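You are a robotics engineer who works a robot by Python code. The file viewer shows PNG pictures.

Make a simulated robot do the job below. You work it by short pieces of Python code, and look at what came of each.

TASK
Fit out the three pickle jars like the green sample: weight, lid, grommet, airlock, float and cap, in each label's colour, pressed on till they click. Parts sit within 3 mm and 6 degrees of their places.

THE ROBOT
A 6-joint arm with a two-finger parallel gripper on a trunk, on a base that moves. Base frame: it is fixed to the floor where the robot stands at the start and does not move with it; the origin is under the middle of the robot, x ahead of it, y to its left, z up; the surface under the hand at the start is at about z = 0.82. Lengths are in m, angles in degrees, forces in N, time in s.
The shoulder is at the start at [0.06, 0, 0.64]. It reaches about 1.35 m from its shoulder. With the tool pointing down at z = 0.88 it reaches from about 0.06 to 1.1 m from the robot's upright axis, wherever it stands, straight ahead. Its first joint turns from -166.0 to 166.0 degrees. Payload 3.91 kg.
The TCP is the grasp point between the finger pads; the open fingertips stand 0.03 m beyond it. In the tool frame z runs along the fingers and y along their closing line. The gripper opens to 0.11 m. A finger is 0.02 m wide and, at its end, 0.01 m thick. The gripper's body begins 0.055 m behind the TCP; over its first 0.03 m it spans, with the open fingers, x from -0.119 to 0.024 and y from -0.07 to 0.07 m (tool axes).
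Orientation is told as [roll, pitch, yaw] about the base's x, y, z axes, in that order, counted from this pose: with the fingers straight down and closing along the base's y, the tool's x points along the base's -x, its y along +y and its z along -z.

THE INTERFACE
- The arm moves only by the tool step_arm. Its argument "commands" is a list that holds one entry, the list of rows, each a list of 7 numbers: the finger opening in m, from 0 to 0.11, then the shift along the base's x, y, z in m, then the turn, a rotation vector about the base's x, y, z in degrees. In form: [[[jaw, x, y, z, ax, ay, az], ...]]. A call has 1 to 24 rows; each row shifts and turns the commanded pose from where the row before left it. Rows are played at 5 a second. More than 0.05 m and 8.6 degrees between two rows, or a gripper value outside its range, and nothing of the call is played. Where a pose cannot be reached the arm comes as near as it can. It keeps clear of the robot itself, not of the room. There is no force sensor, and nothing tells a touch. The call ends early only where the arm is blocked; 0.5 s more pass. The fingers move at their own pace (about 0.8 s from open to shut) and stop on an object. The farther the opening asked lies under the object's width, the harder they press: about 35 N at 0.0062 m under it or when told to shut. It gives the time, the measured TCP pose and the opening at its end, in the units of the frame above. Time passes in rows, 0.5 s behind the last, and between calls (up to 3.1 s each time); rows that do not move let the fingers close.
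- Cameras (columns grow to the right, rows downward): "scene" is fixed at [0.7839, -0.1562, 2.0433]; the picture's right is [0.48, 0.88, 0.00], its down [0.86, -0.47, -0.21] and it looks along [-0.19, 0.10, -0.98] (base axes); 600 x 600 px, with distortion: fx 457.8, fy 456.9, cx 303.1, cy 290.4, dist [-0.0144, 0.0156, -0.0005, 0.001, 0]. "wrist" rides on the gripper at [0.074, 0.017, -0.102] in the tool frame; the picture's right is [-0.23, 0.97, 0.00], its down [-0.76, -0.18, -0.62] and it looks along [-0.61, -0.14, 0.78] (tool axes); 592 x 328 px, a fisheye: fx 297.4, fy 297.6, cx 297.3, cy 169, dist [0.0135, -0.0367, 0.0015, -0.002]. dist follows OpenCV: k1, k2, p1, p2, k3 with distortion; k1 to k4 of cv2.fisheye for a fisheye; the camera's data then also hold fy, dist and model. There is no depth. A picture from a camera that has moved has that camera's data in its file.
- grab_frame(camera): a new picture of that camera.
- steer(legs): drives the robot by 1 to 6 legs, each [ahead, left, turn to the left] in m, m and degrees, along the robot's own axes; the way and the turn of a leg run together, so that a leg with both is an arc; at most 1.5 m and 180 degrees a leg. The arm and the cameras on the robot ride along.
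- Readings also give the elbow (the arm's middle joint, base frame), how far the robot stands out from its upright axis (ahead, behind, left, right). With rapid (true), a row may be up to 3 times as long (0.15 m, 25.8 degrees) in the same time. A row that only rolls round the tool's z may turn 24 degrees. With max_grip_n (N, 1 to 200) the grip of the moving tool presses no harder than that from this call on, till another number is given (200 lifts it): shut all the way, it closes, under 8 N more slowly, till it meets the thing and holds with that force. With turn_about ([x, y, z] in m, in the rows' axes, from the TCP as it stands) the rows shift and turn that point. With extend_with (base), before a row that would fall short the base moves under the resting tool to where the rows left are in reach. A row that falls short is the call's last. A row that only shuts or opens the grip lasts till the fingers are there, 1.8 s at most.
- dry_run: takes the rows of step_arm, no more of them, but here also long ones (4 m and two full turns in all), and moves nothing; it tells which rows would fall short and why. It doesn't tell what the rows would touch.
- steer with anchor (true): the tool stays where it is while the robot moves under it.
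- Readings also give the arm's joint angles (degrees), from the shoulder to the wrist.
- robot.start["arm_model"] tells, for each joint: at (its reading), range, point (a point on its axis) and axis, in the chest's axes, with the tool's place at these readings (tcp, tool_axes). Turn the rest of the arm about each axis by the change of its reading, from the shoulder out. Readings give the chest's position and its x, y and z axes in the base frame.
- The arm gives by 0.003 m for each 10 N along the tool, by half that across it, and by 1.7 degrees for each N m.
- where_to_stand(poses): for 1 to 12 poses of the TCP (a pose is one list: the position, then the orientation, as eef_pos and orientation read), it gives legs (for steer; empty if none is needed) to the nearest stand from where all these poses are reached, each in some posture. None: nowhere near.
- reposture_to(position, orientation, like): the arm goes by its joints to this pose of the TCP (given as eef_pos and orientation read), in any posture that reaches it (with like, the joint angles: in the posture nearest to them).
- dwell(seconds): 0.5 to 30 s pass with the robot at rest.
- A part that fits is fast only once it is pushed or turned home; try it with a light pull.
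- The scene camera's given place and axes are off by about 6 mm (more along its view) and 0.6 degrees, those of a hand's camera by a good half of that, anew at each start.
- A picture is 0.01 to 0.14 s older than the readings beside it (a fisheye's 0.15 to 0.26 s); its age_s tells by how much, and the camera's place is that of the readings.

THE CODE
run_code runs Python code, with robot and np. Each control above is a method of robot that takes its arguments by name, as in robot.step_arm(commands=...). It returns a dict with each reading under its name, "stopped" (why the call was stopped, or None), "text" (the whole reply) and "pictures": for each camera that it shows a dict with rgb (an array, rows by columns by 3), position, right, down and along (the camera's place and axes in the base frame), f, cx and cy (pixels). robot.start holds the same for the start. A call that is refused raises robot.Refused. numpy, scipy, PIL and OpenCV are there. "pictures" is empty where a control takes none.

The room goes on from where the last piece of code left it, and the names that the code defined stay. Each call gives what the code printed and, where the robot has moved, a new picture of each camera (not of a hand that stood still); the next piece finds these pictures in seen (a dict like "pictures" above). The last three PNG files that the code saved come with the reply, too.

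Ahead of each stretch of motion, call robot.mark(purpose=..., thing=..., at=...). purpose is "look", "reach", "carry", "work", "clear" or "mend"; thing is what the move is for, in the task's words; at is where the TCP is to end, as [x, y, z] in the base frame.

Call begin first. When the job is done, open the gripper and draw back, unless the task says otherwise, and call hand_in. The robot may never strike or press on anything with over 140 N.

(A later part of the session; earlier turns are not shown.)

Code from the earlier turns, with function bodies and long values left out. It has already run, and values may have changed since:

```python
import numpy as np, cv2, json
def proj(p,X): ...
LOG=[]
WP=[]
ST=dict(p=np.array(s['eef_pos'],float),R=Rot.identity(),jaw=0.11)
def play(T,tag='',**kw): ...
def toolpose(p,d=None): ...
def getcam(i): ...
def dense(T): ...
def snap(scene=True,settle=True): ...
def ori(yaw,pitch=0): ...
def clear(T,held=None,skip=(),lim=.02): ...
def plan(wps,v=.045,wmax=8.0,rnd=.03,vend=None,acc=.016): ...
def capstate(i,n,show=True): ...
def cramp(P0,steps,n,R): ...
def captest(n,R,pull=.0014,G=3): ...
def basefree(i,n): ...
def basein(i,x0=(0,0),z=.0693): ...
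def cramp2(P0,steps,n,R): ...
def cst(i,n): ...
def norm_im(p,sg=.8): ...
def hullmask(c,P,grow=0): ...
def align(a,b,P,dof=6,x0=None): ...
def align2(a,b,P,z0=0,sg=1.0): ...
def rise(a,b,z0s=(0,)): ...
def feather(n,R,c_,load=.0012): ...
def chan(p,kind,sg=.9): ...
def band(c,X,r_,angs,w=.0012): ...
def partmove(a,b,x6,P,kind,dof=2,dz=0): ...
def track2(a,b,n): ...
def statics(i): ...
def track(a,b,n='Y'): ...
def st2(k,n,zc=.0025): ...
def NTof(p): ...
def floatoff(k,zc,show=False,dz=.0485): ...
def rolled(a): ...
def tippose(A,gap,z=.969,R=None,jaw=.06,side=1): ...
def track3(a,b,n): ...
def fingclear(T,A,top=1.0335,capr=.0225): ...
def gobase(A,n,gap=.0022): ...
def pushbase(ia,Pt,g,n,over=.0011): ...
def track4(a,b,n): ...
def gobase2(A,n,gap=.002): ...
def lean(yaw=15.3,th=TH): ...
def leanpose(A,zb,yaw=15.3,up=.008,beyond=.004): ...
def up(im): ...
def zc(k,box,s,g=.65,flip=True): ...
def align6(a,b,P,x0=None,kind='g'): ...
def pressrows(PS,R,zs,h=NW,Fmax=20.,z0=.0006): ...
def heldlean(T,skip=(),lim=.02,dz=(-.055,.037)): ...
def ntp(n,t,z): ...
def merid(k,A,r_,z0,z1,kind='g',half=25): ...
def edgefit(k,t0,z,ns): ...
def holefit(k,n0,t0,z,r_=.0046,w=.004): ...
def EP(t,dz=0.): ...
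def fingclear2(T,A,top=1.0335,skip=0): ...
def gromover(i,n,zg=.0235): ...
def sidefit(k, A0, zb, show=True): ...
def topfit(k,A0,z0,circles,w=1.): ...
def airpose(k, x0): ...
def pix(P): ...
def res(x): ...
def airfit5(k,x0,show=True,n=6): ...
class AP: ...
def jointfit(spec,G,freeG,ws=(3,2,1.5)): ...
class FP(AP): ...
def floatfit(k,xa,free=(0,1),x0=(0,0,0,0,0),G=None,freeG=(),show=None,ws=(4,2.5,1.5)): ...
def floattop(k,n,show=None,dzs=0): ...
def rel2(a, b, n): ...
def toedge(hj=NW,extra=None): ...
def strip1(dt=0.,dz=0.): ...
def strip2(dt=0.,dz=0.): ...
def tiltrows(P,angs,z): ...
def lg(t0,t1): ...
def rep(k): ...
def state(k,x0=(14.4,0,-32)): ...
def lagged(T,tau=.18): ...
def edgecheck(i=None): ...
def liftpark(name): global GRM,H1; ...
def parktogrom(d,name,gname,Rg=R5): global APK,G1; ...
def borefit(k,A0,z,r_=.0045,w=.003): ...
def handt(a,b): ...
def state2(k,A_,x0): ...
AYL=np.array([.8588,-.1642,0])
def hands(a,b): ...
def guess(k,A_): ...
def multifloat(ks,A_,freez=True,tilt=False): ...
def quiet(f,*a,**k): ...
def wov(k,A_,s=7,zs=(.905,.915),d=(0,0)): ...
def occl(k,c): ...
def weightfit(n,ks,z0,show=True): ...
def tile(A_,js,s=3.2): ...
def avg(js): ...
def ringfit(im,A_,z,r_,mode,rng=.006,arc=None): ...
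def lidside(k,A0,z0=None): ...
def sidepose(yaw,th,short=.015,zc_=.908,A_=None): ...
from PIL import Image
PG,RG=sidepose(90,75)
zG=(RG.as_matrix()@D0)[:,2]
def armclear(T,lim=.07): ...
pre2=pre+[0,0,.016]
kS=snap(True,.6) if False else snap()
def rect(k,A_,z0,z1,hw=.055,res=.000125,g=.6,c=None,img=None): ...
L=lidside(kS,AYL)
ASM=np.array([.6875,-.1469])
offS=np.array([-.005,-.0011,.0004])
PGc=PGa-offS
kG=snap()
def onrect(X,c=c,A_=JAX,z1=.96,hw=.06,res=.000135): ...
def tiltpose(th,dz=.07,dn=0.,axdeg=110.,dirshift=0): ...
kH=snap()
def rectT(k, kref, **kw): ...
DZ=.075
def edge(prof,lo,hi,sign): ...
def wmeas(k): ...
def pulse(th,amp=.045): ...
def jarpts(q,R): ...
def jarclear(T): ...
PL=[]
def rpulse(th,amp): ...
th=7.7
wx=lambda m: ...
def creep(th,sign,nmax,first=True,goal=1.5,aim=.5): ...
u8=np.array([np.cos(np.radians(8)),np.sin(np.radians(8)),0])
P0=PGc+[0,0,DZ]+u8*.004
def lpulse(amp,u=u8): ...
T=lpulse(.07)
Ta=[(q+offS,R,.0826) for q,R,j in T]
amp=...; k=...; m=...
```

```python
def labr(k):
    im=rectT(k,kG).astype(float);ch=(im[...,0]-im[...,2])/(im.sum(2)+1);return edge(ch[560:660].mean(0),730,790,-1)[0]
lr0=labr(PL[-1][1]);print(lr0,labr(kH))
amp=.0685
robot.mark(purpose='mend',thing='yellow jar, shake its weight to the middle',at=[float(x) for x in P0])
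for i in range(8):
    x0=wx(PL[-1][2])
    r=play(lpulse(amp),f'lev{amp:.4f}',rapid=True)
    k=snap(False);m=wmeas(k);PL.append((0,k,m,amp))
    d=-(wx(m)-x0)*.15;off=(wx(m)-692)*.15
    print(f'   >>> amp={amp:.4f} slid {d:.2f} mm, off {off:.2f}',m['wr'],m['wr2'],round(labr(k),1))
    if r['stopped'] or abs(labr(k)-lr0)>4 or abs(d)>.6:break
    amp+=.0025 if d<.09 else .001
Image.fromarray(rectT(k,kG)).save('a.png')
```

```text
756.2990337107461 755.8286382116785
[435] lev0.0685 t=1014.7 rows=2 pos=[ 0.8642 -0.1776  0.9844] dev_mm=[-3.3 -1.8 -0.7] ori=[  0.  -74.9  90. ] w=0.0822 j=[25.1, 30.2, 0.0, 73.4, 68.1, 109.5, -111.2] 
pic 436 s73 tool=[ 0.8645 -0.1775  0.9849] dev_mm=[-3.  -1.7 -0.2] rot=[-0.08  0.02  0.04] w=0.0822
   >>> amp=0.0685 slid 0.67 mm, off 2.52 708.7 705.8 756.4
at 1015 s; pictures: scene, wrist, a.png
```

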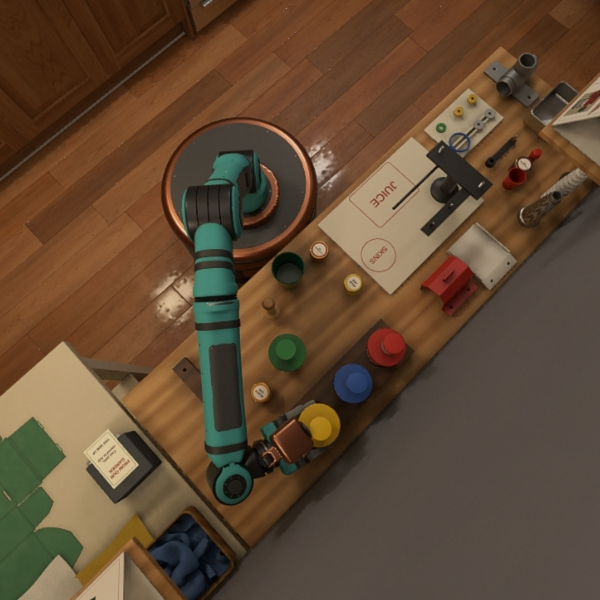

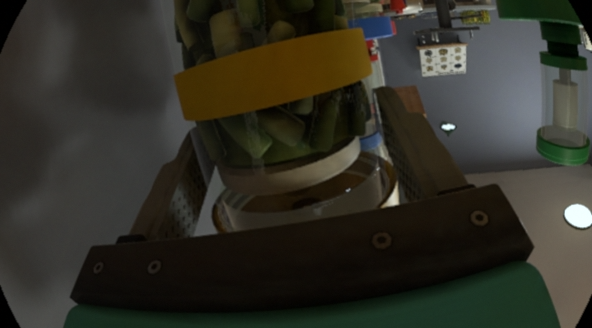

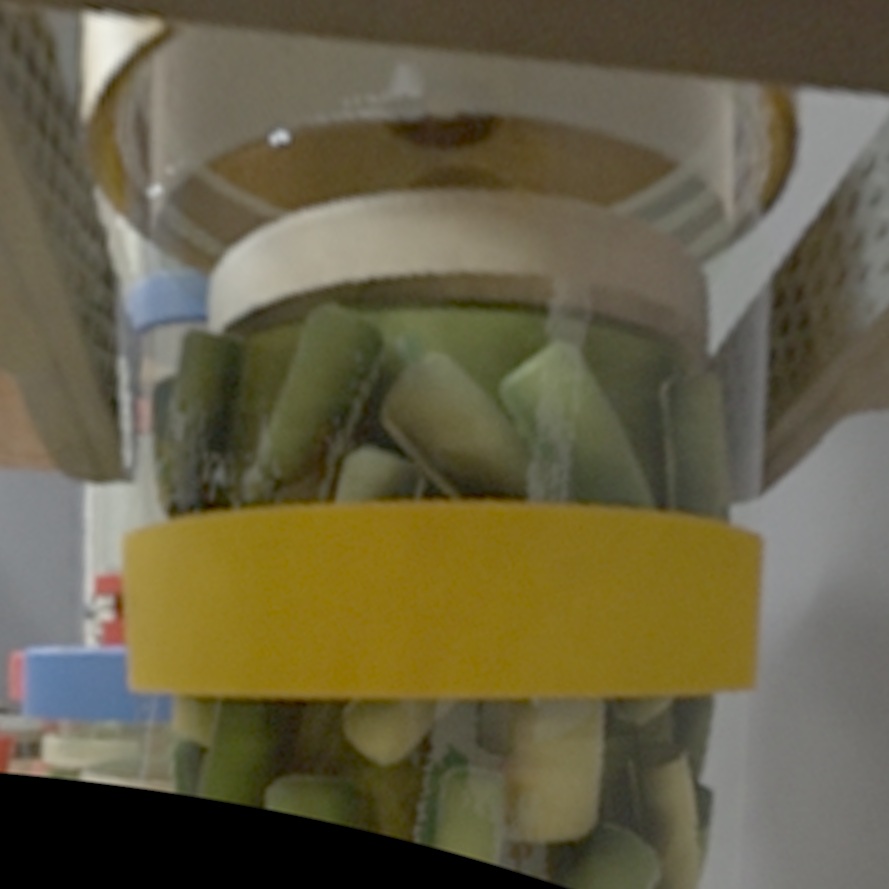

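```python
PD=np.array([.8628,-.1761,PGc[2]])
robot.mark(purpose='carry',thing='yellow jar, back into its recess',at=[float(x) for x in PD])
r=play(plan([(PD+[0,0,.045],RG,.07),(PD+[0,0,.026],RG,.07)],v=.014,acc=.006,vend=.003,rnd=.015),'overRecess')
kD=snap()
print(toolpose(WP[kH])[0],toolpose(WP[kG])[0],wmeas(kD))
# lateral check against fixed things: the sample's and blue lid as seen now and at the pick-up
for kk in(kG,kH,kD):
    try: print(kk,'sample',np.round(lidside(kk,ASM)[0],4),lidside(kk,ASM)[2:4])
    except Exception as e: print(e)
Image.fromarray(cv2.resize(up(((WP[kD]['rgb']/255.)**.55*255).astype(np.uint8)),None,fx=2,fy=2,interpolation=cv2.INTER_CUBIC)).save('b.png')
```

```text
[436] overRecess t=1016.7 rows=6 pos=[ 0.8588 -0.1769  0.9371] dev_mm=[-4.  -0.8  1. ] ori=[  0.  -74.9  90. ] w=0.0822 j=[25.2, 30.8, 0.0, 77.7, 66.6, 107.8, -116.0] 
pic 437 s74 tool=[ 0.8584 -0.1769  0.9375] dev_mm=[-4.4 -0.8  1.3] rot=[-0.16  0.04  0.07] w=0.0822
[ 0.8594 -0.1767  0.9123] [ 0.8582 -0.1768  0.9126] {'wr': np.float64(708.7), 'wr2': np.float64(706.1), 'lab': np.float64(435.7), 'knob': np.float64(459.4), 'kw': np.float64(96.2)}
417 sample [ 0.6935 -0.1559  0.9365] (0.19, [29, 25])
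418 sample [ 0.6948 -0.156   0.9361] (0.25, [29, 25])
437 sample [ 0.6898 -0.1504  0.9398] (0.29, [25, 24])
at 1017 s; pictures: scene, wrist, b.png
```

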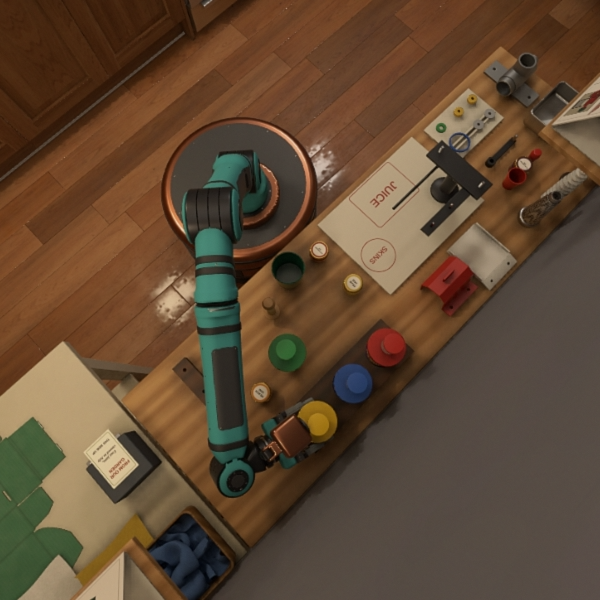

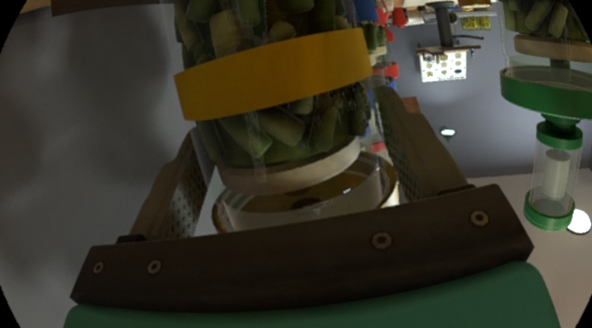

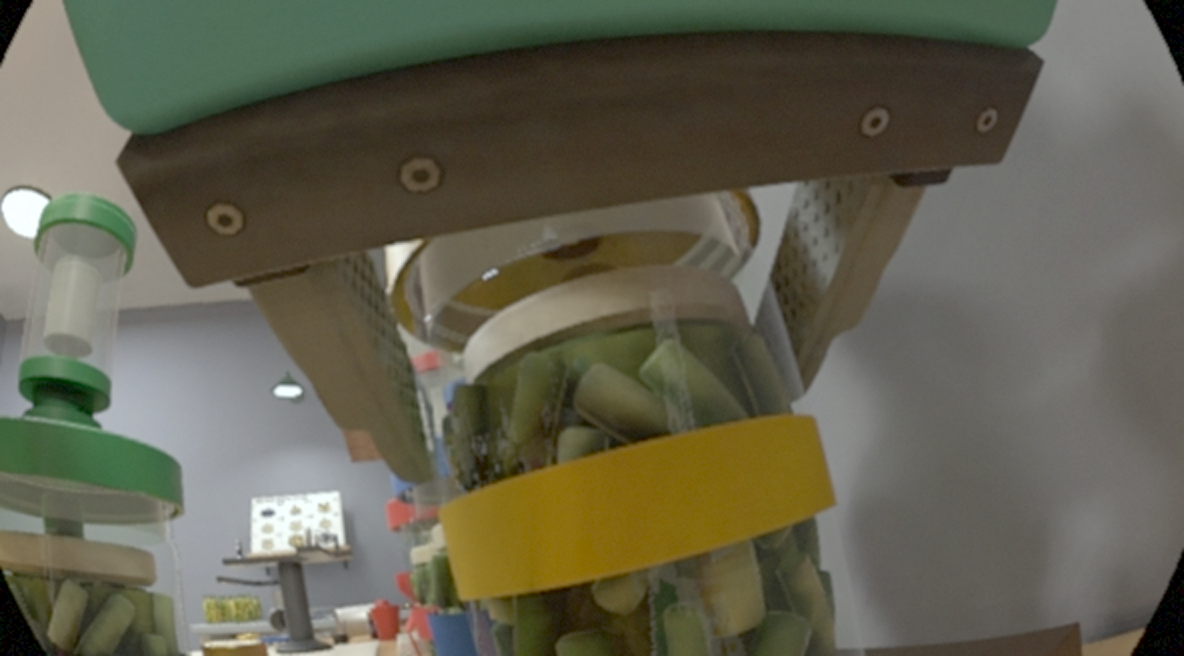

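```python
PD[0]=.8631
robot.mark(purpose='carry',thing='yellow jar, back into its recess',at=[float(x) for x in PD])
r=play(plan([(PD+[0,0,.0155],RG,.07)],v=.005,acc=.004),'inRim')
dz=(LOG[-1]['pos']-LOG[-1]['cp'])[2];print(dz)
if not r['stopped'] and dz<.0026:
    r=play(plan([(PD,RG,.07)],v=.005,acc=.004,vend=.0015),'seat')
kE=snap();print(wmeas(kE),labr(kE))
Image.fromarray(rectT(kE,kG)).save('a.png')
```

```text
[437] inRim t=1018.4 rows=3 pos=[ 0.8581 -0.1775  0.9246] dev_mm=[-5.  -1.4 -1. ] ori=[  0.1 -74.9  89.9] w=0.0822 j=[25.2, 31.1, 0.0, 78.5, 66.3, 107.4, -116.9] 
-0.0010192378864668505
[437] seat t=1019.6 rows=5 pos=[ 0.8604 -0.1776  0.9117] dev_mm=[-2.7 -1.5  1.6] ori=[  0.  -74.9  90. ] w=0.0822 j=[25.2, 31.5, 0.0, 79.2, 66.0, 106.9, -118.1] 
pic 438 s75 tool=[ 0.8595 -0.1771  0.9122] dev_mm=[-3.6 -1.   2. ] rot=[-0.01  0.01  0.11] w=0.0822
{'wr': np.float64(708.6), 'wr2': np.float64(705.9), 'lab': np.float64(439.4), 'knob': np.float64(459.2), 'kw': np.float64(98.6)} 755.9671978986876
at 1020 s; pictures: scene, wrist, a.png
```

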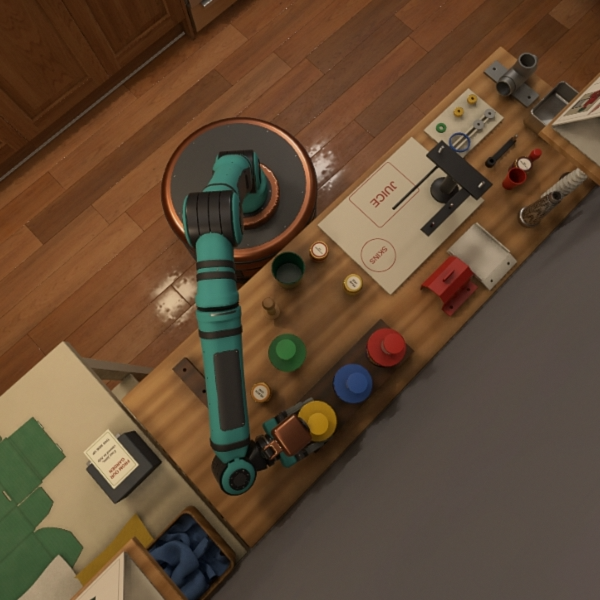

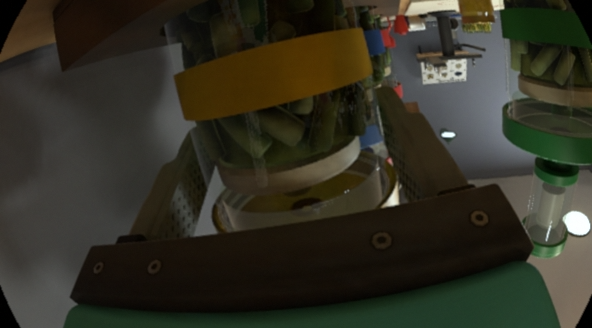

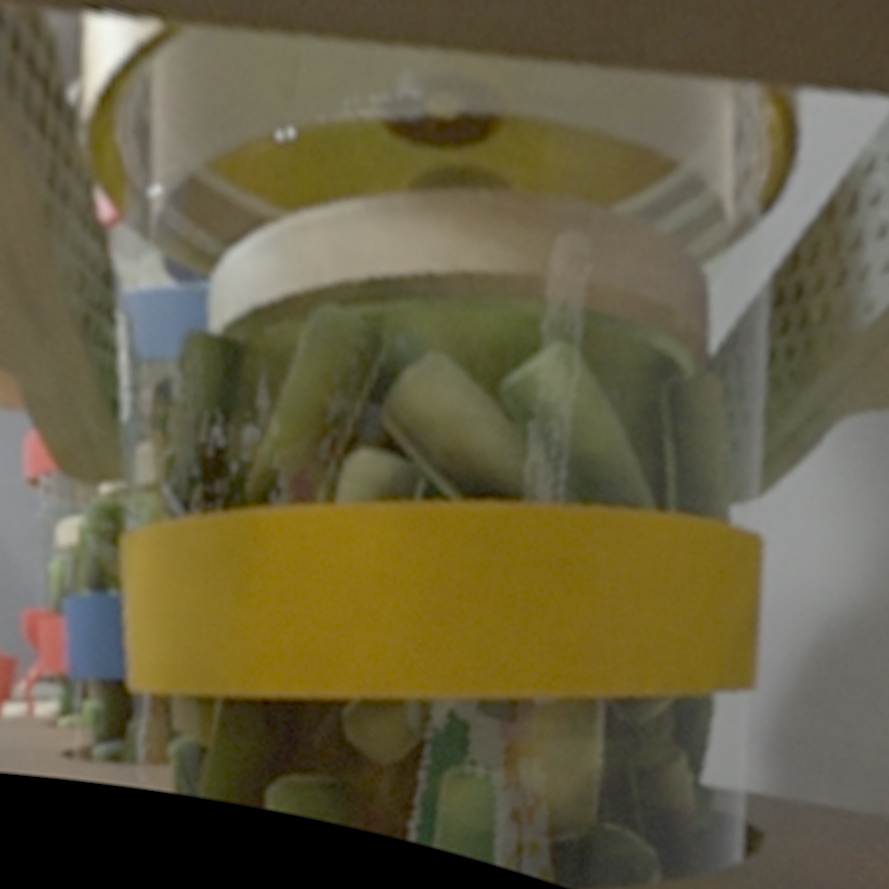

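```python
back=np.array([PD[0],pre2[1],pre2[2]])
robot.mark(purpose='clear',thing='yellow jar',at=[float(x) for x in back])
T=[(PD,RG,.11)]*2
ST0=dict(ST);ST['jaw']=.11
T+=plan([(PD-zG*.045,RG,.11),(back,RG,.11)],v=.022,rnd=.03,acc=.007);ST.update(ST0)
r=play(T,'release',max_grip_n=200)
kF=snap()
L2=lidside(kF,AYL);print(L2[:4])
im=rect(kF,L2[0],.885,.965)[0];Image.fromarray(im).save('a.png')
ims=[rect(k_,A_,.93,1.05,hw=.035,res=.000125)[0] for k_,A_ in((kS,L[0]),(kF,L2[0]))]
Image.fromarray(np.hstack(ims)).save('b.png')
```

```text
[438] release t=1022.6 rows=9 pos=[ 0.8578 -0.2633  0.9496] dev_mm=[-5.3 -2.  -0.4] ori=[  0.4 -75.   89.6] w=0.1101 j=[30.0, 34.7, 0.0, 69.8, 65.9, 113.7, -113.9] 
pic 439 s76 tool=[ 0.8577 -0.2633  0.9508] dev_mm=[-5.4 -2.   0.7] rot=[-0.01  0.12  0.  ] w=0.1101
(array([ 0.8572, -0.1671,  0.9459]), array([24.93, 92.92, -4.89]), 0.27, [28, 31])
at 1023 s; pictures: scene, wrist, a.png, b.png
```

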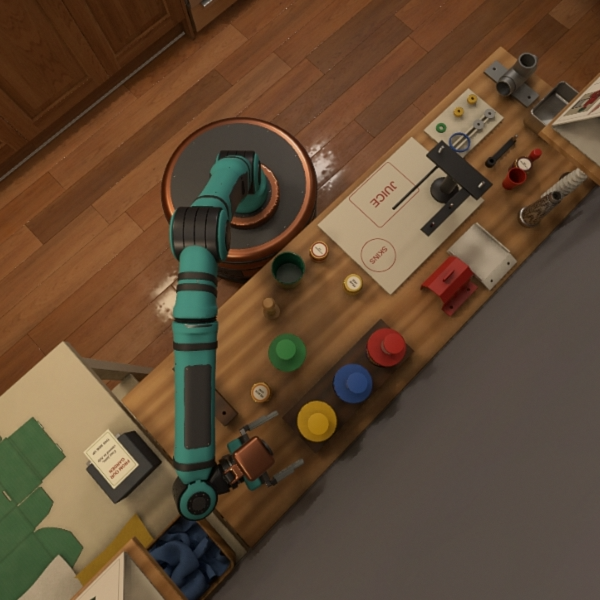

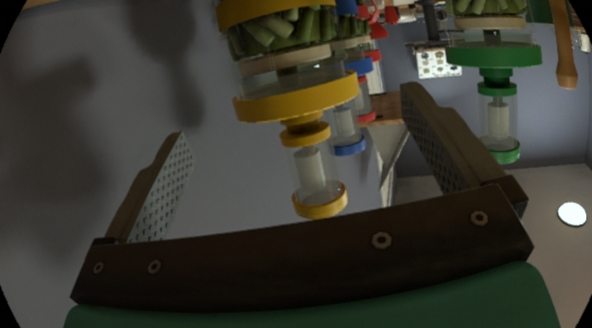

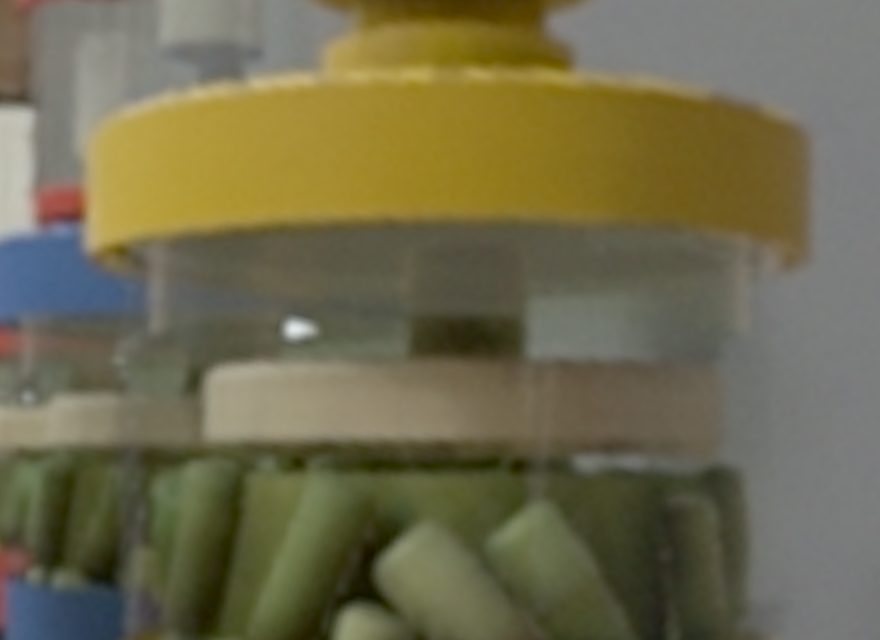

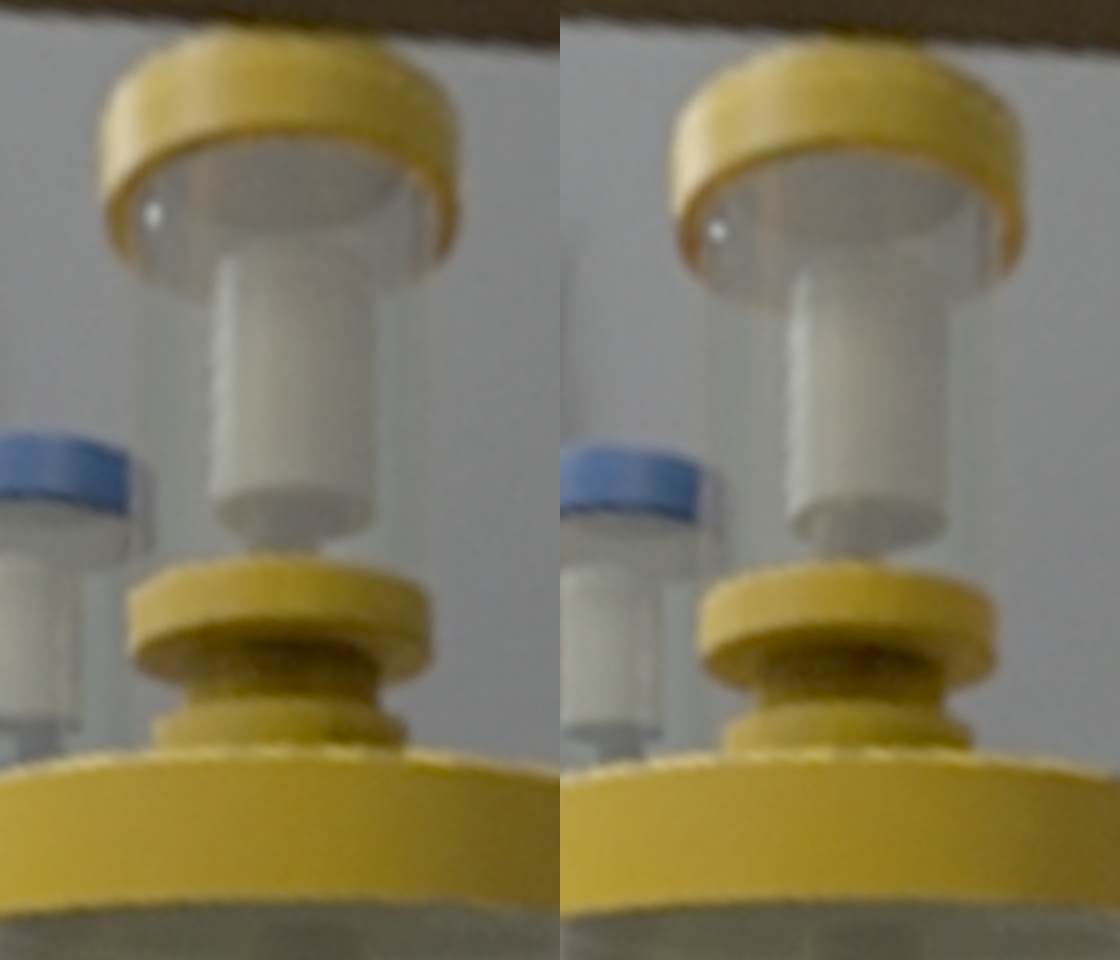

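```python
fr=[robot.grab_frame(camera='wrist')['pictures']['wrist']['rgb'].astype(np.float32) for i in range(12)]
print([float(np.abs(f-fr[0]).mean()) for f in fr[:4]])
AV=np.mean(fr,0)
def rectf(img,c,A_,z0,z1,hw,res):
    d=np.r_[A_[:2]-c['position'][:2],0];d/=np.linalg.norm(d);s=np.cross(d,[0,0,1.])
    xs=np.arange(-hw,hw,res);zs=np.arange(z1,z0,-res)
    X=np.r_[A_[:2],0]+xs[None,:,None]*s+zs[:,None,None]*np.array([0,0,1.])
    uv=proj(c,X.reshape(-1,3)).reshape(len(zs),len(xs),2).astype(np.float32)
    return cv2.remap(img.astype(np.float32),uv[...,0],uv[...,1],cv2.INTER_CUBIC),xs,zs
JA2=np.array([.8585,-.1628])
o,xs,zs=rectf(AV,getcam(kF),JA2,.945,1.05,.03,.0001)
v=np.clip((o-35)/(135-35),0,1)*255
Image.fromarray(v.astype(np.uint8)).save('a.png')
```

```text
[0.0, 0.8551022410392761, 4.372898578643799, 2.486586093902588]
at 1023 s; pictures: a.png
```

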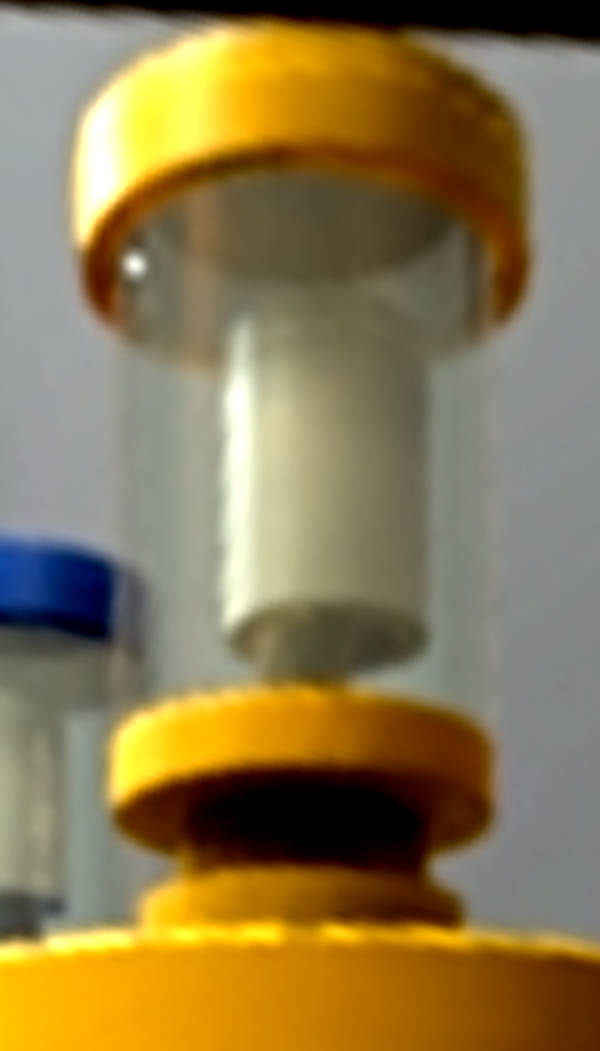

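```python
end=np.array([.735,-.245,1.115])
T=plan([(np.array([.835,-.275,1.0]),ori(74,-73),.11),(np.array([.785,-.262,1.09]),ori(48,-52),.11),(end,ori(32,-34),.11)],v=.035,wmax=6.5,rnd=.05)
print(len(T),clear(dense(T),lim=.04),armclear(T,.06))
robot.mark(purpose='clear',thing='pickle jars',at=[float(x) for x in end])
r=play(T,'drawback')
kZ=snap()
Image.fromarray(cv2.resize(up(((WP[kZ]['rgb']/255.)**.7*255).astype(np.uint8)),None,fx=2,fy=2,interpolation=cv2.INTER_CUBIC)).save('b.png')
```

```text
13 {} {('housing', 'shelfR'): (0.057, 1)}
[439] drawback t=1026.3 rows=13 pos=[ 0.7303 -0.247   1.116 ] dev_mm=[-4.7 -2.   1. ] ori=[  0.  -33.7  32.1] w=0.1101 j=[28.2, 5.3, 0.0, 83.0, 30.0, 75.4, -63.9] 
pic 440 s77 tool=[ 0.7305 -0.2467  1.1158] dev_mm=[-4.5 -1.7  0.8] rot=[-0.17  0.29  0.07] w=0.1101
at 1027 s; pictures: scene, wrist, b.png
```

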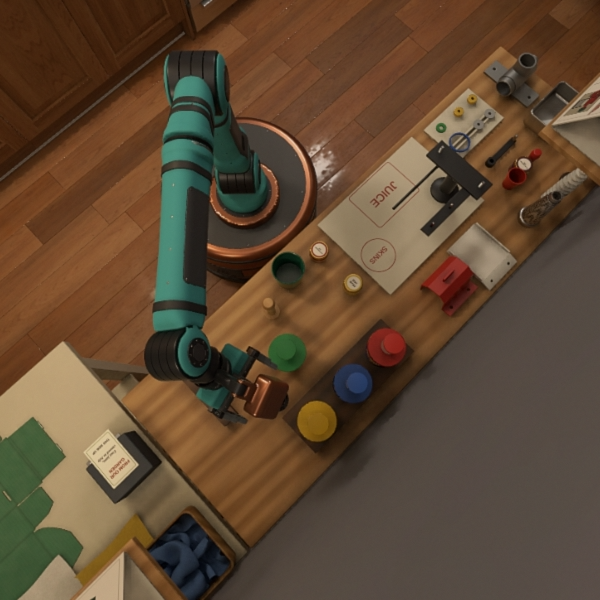

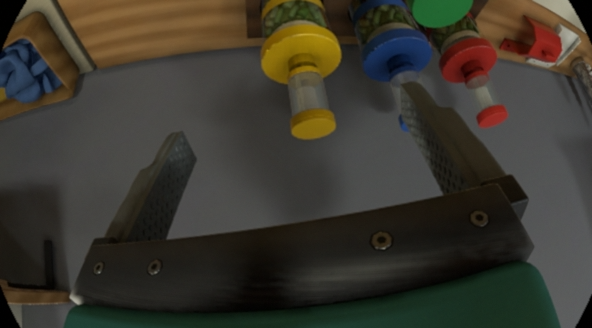

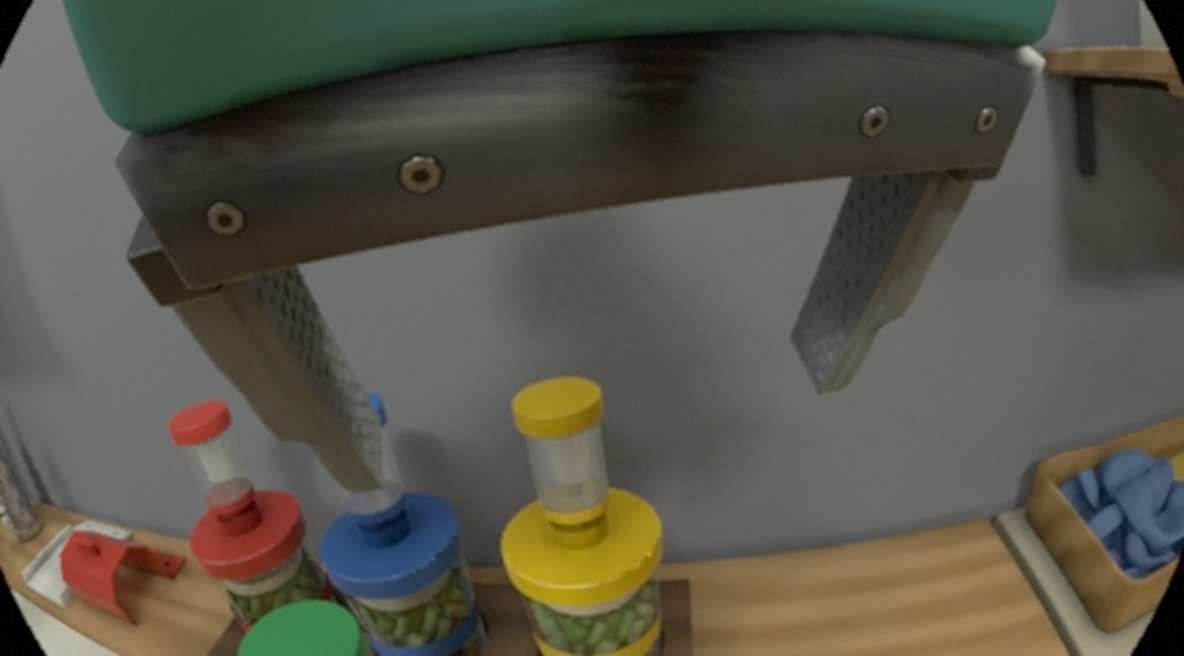

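```python
fr=[robot.grab_frame(camera='wrist')['pictures']['wrist']['rgb'].astype(np.float32) for i in range(12)]
AV2=np.mean(fr,0)
Lz=lidside(kZ,AYL);print(Lz[:4]);cz=getcam(kZ);print(cz['position'],np.degrees(np.arctan2(*(Lz[0][:2]-cz['position'][:2])[::-1])))
o,xs,zs=rectf(AV2,cz,Lz[0],.86,1.06,.06,.0002)
Image.fromarray((np.clip(o/200,0,1)**.8*255).astype(np.uint8)).save('a.png')
o,xs,zs=rectf(AV2,cz,Lz[0],.945,1.05,.03,.0001)
g=o.mean(2);lo,hi=np.percentile(g[400:650,150:450],[1,99.5]);Image.fromarray((np.clip((o-lo+12)/(hi-lo+24),0,1)*255).astype(np.uint8)).save('b.png')
for ks in([kF],[kF,kZ]):
    try: quiet(multifloat,ks,AYL)
    except Exception as e: print('err',e)
s0=robot.start['pictures']['scene']['rgb'];s1=robot.grab_frame(camera='scene')['pictures']['scene']['rgb']
Image.fromarray(np.hstack([s0,s1])).save('c.png')
```

```text
(array([ 0.8577, -0.1648,  0.9477]), array([ 144.31,   45.45, -168.11]), 0.28, [51, 28])
[ 0.6247 -0.2897  1.1585] 28.194762315846393
['FLOAT n,t,z,tilts [ 0.61 -6.1  -2.53  0.    0.  ] radial 6.13 rms 0.3']
['FLOAT n,t,z,tilts [ 2.2  -1.79 -0.76  0.    0.  ] radial 2.84 rms 0.52']
at 1027 s; pictures: a.png, b.png, c.png
```

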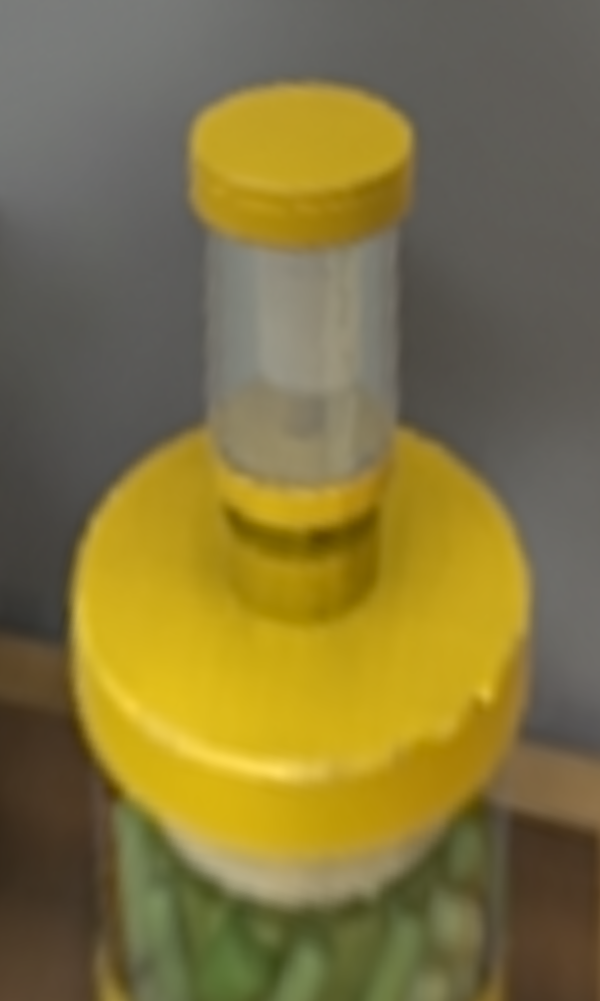

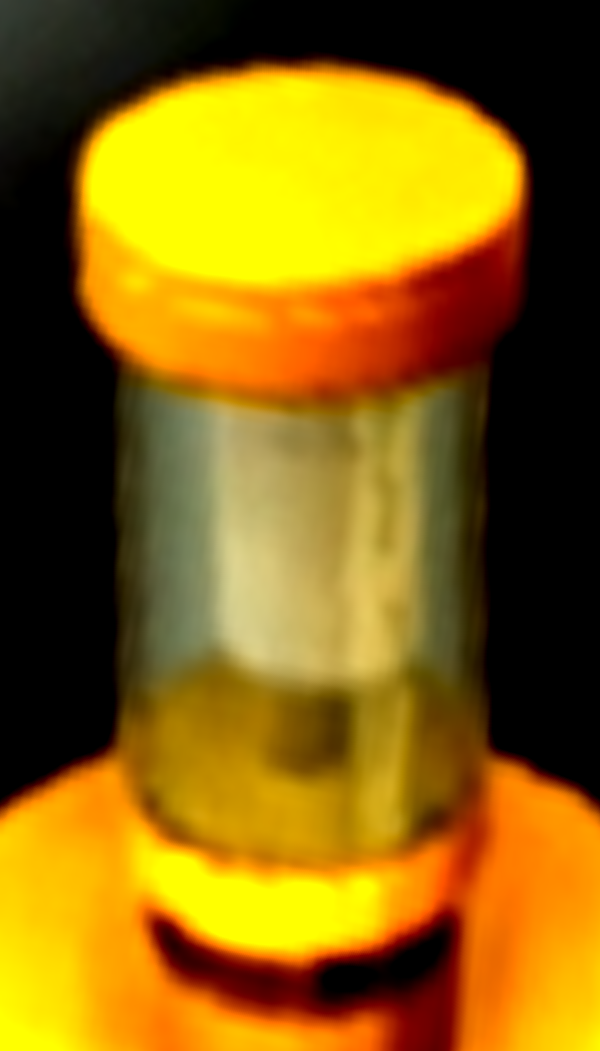

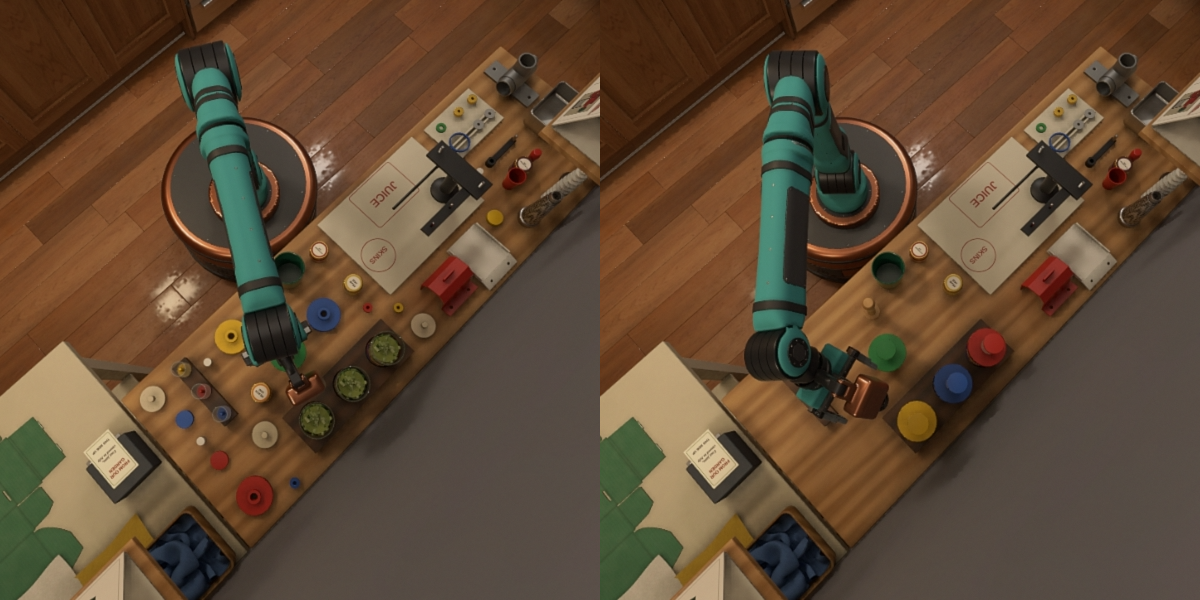

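Request:
hand_in()

```text
Handed in.
```

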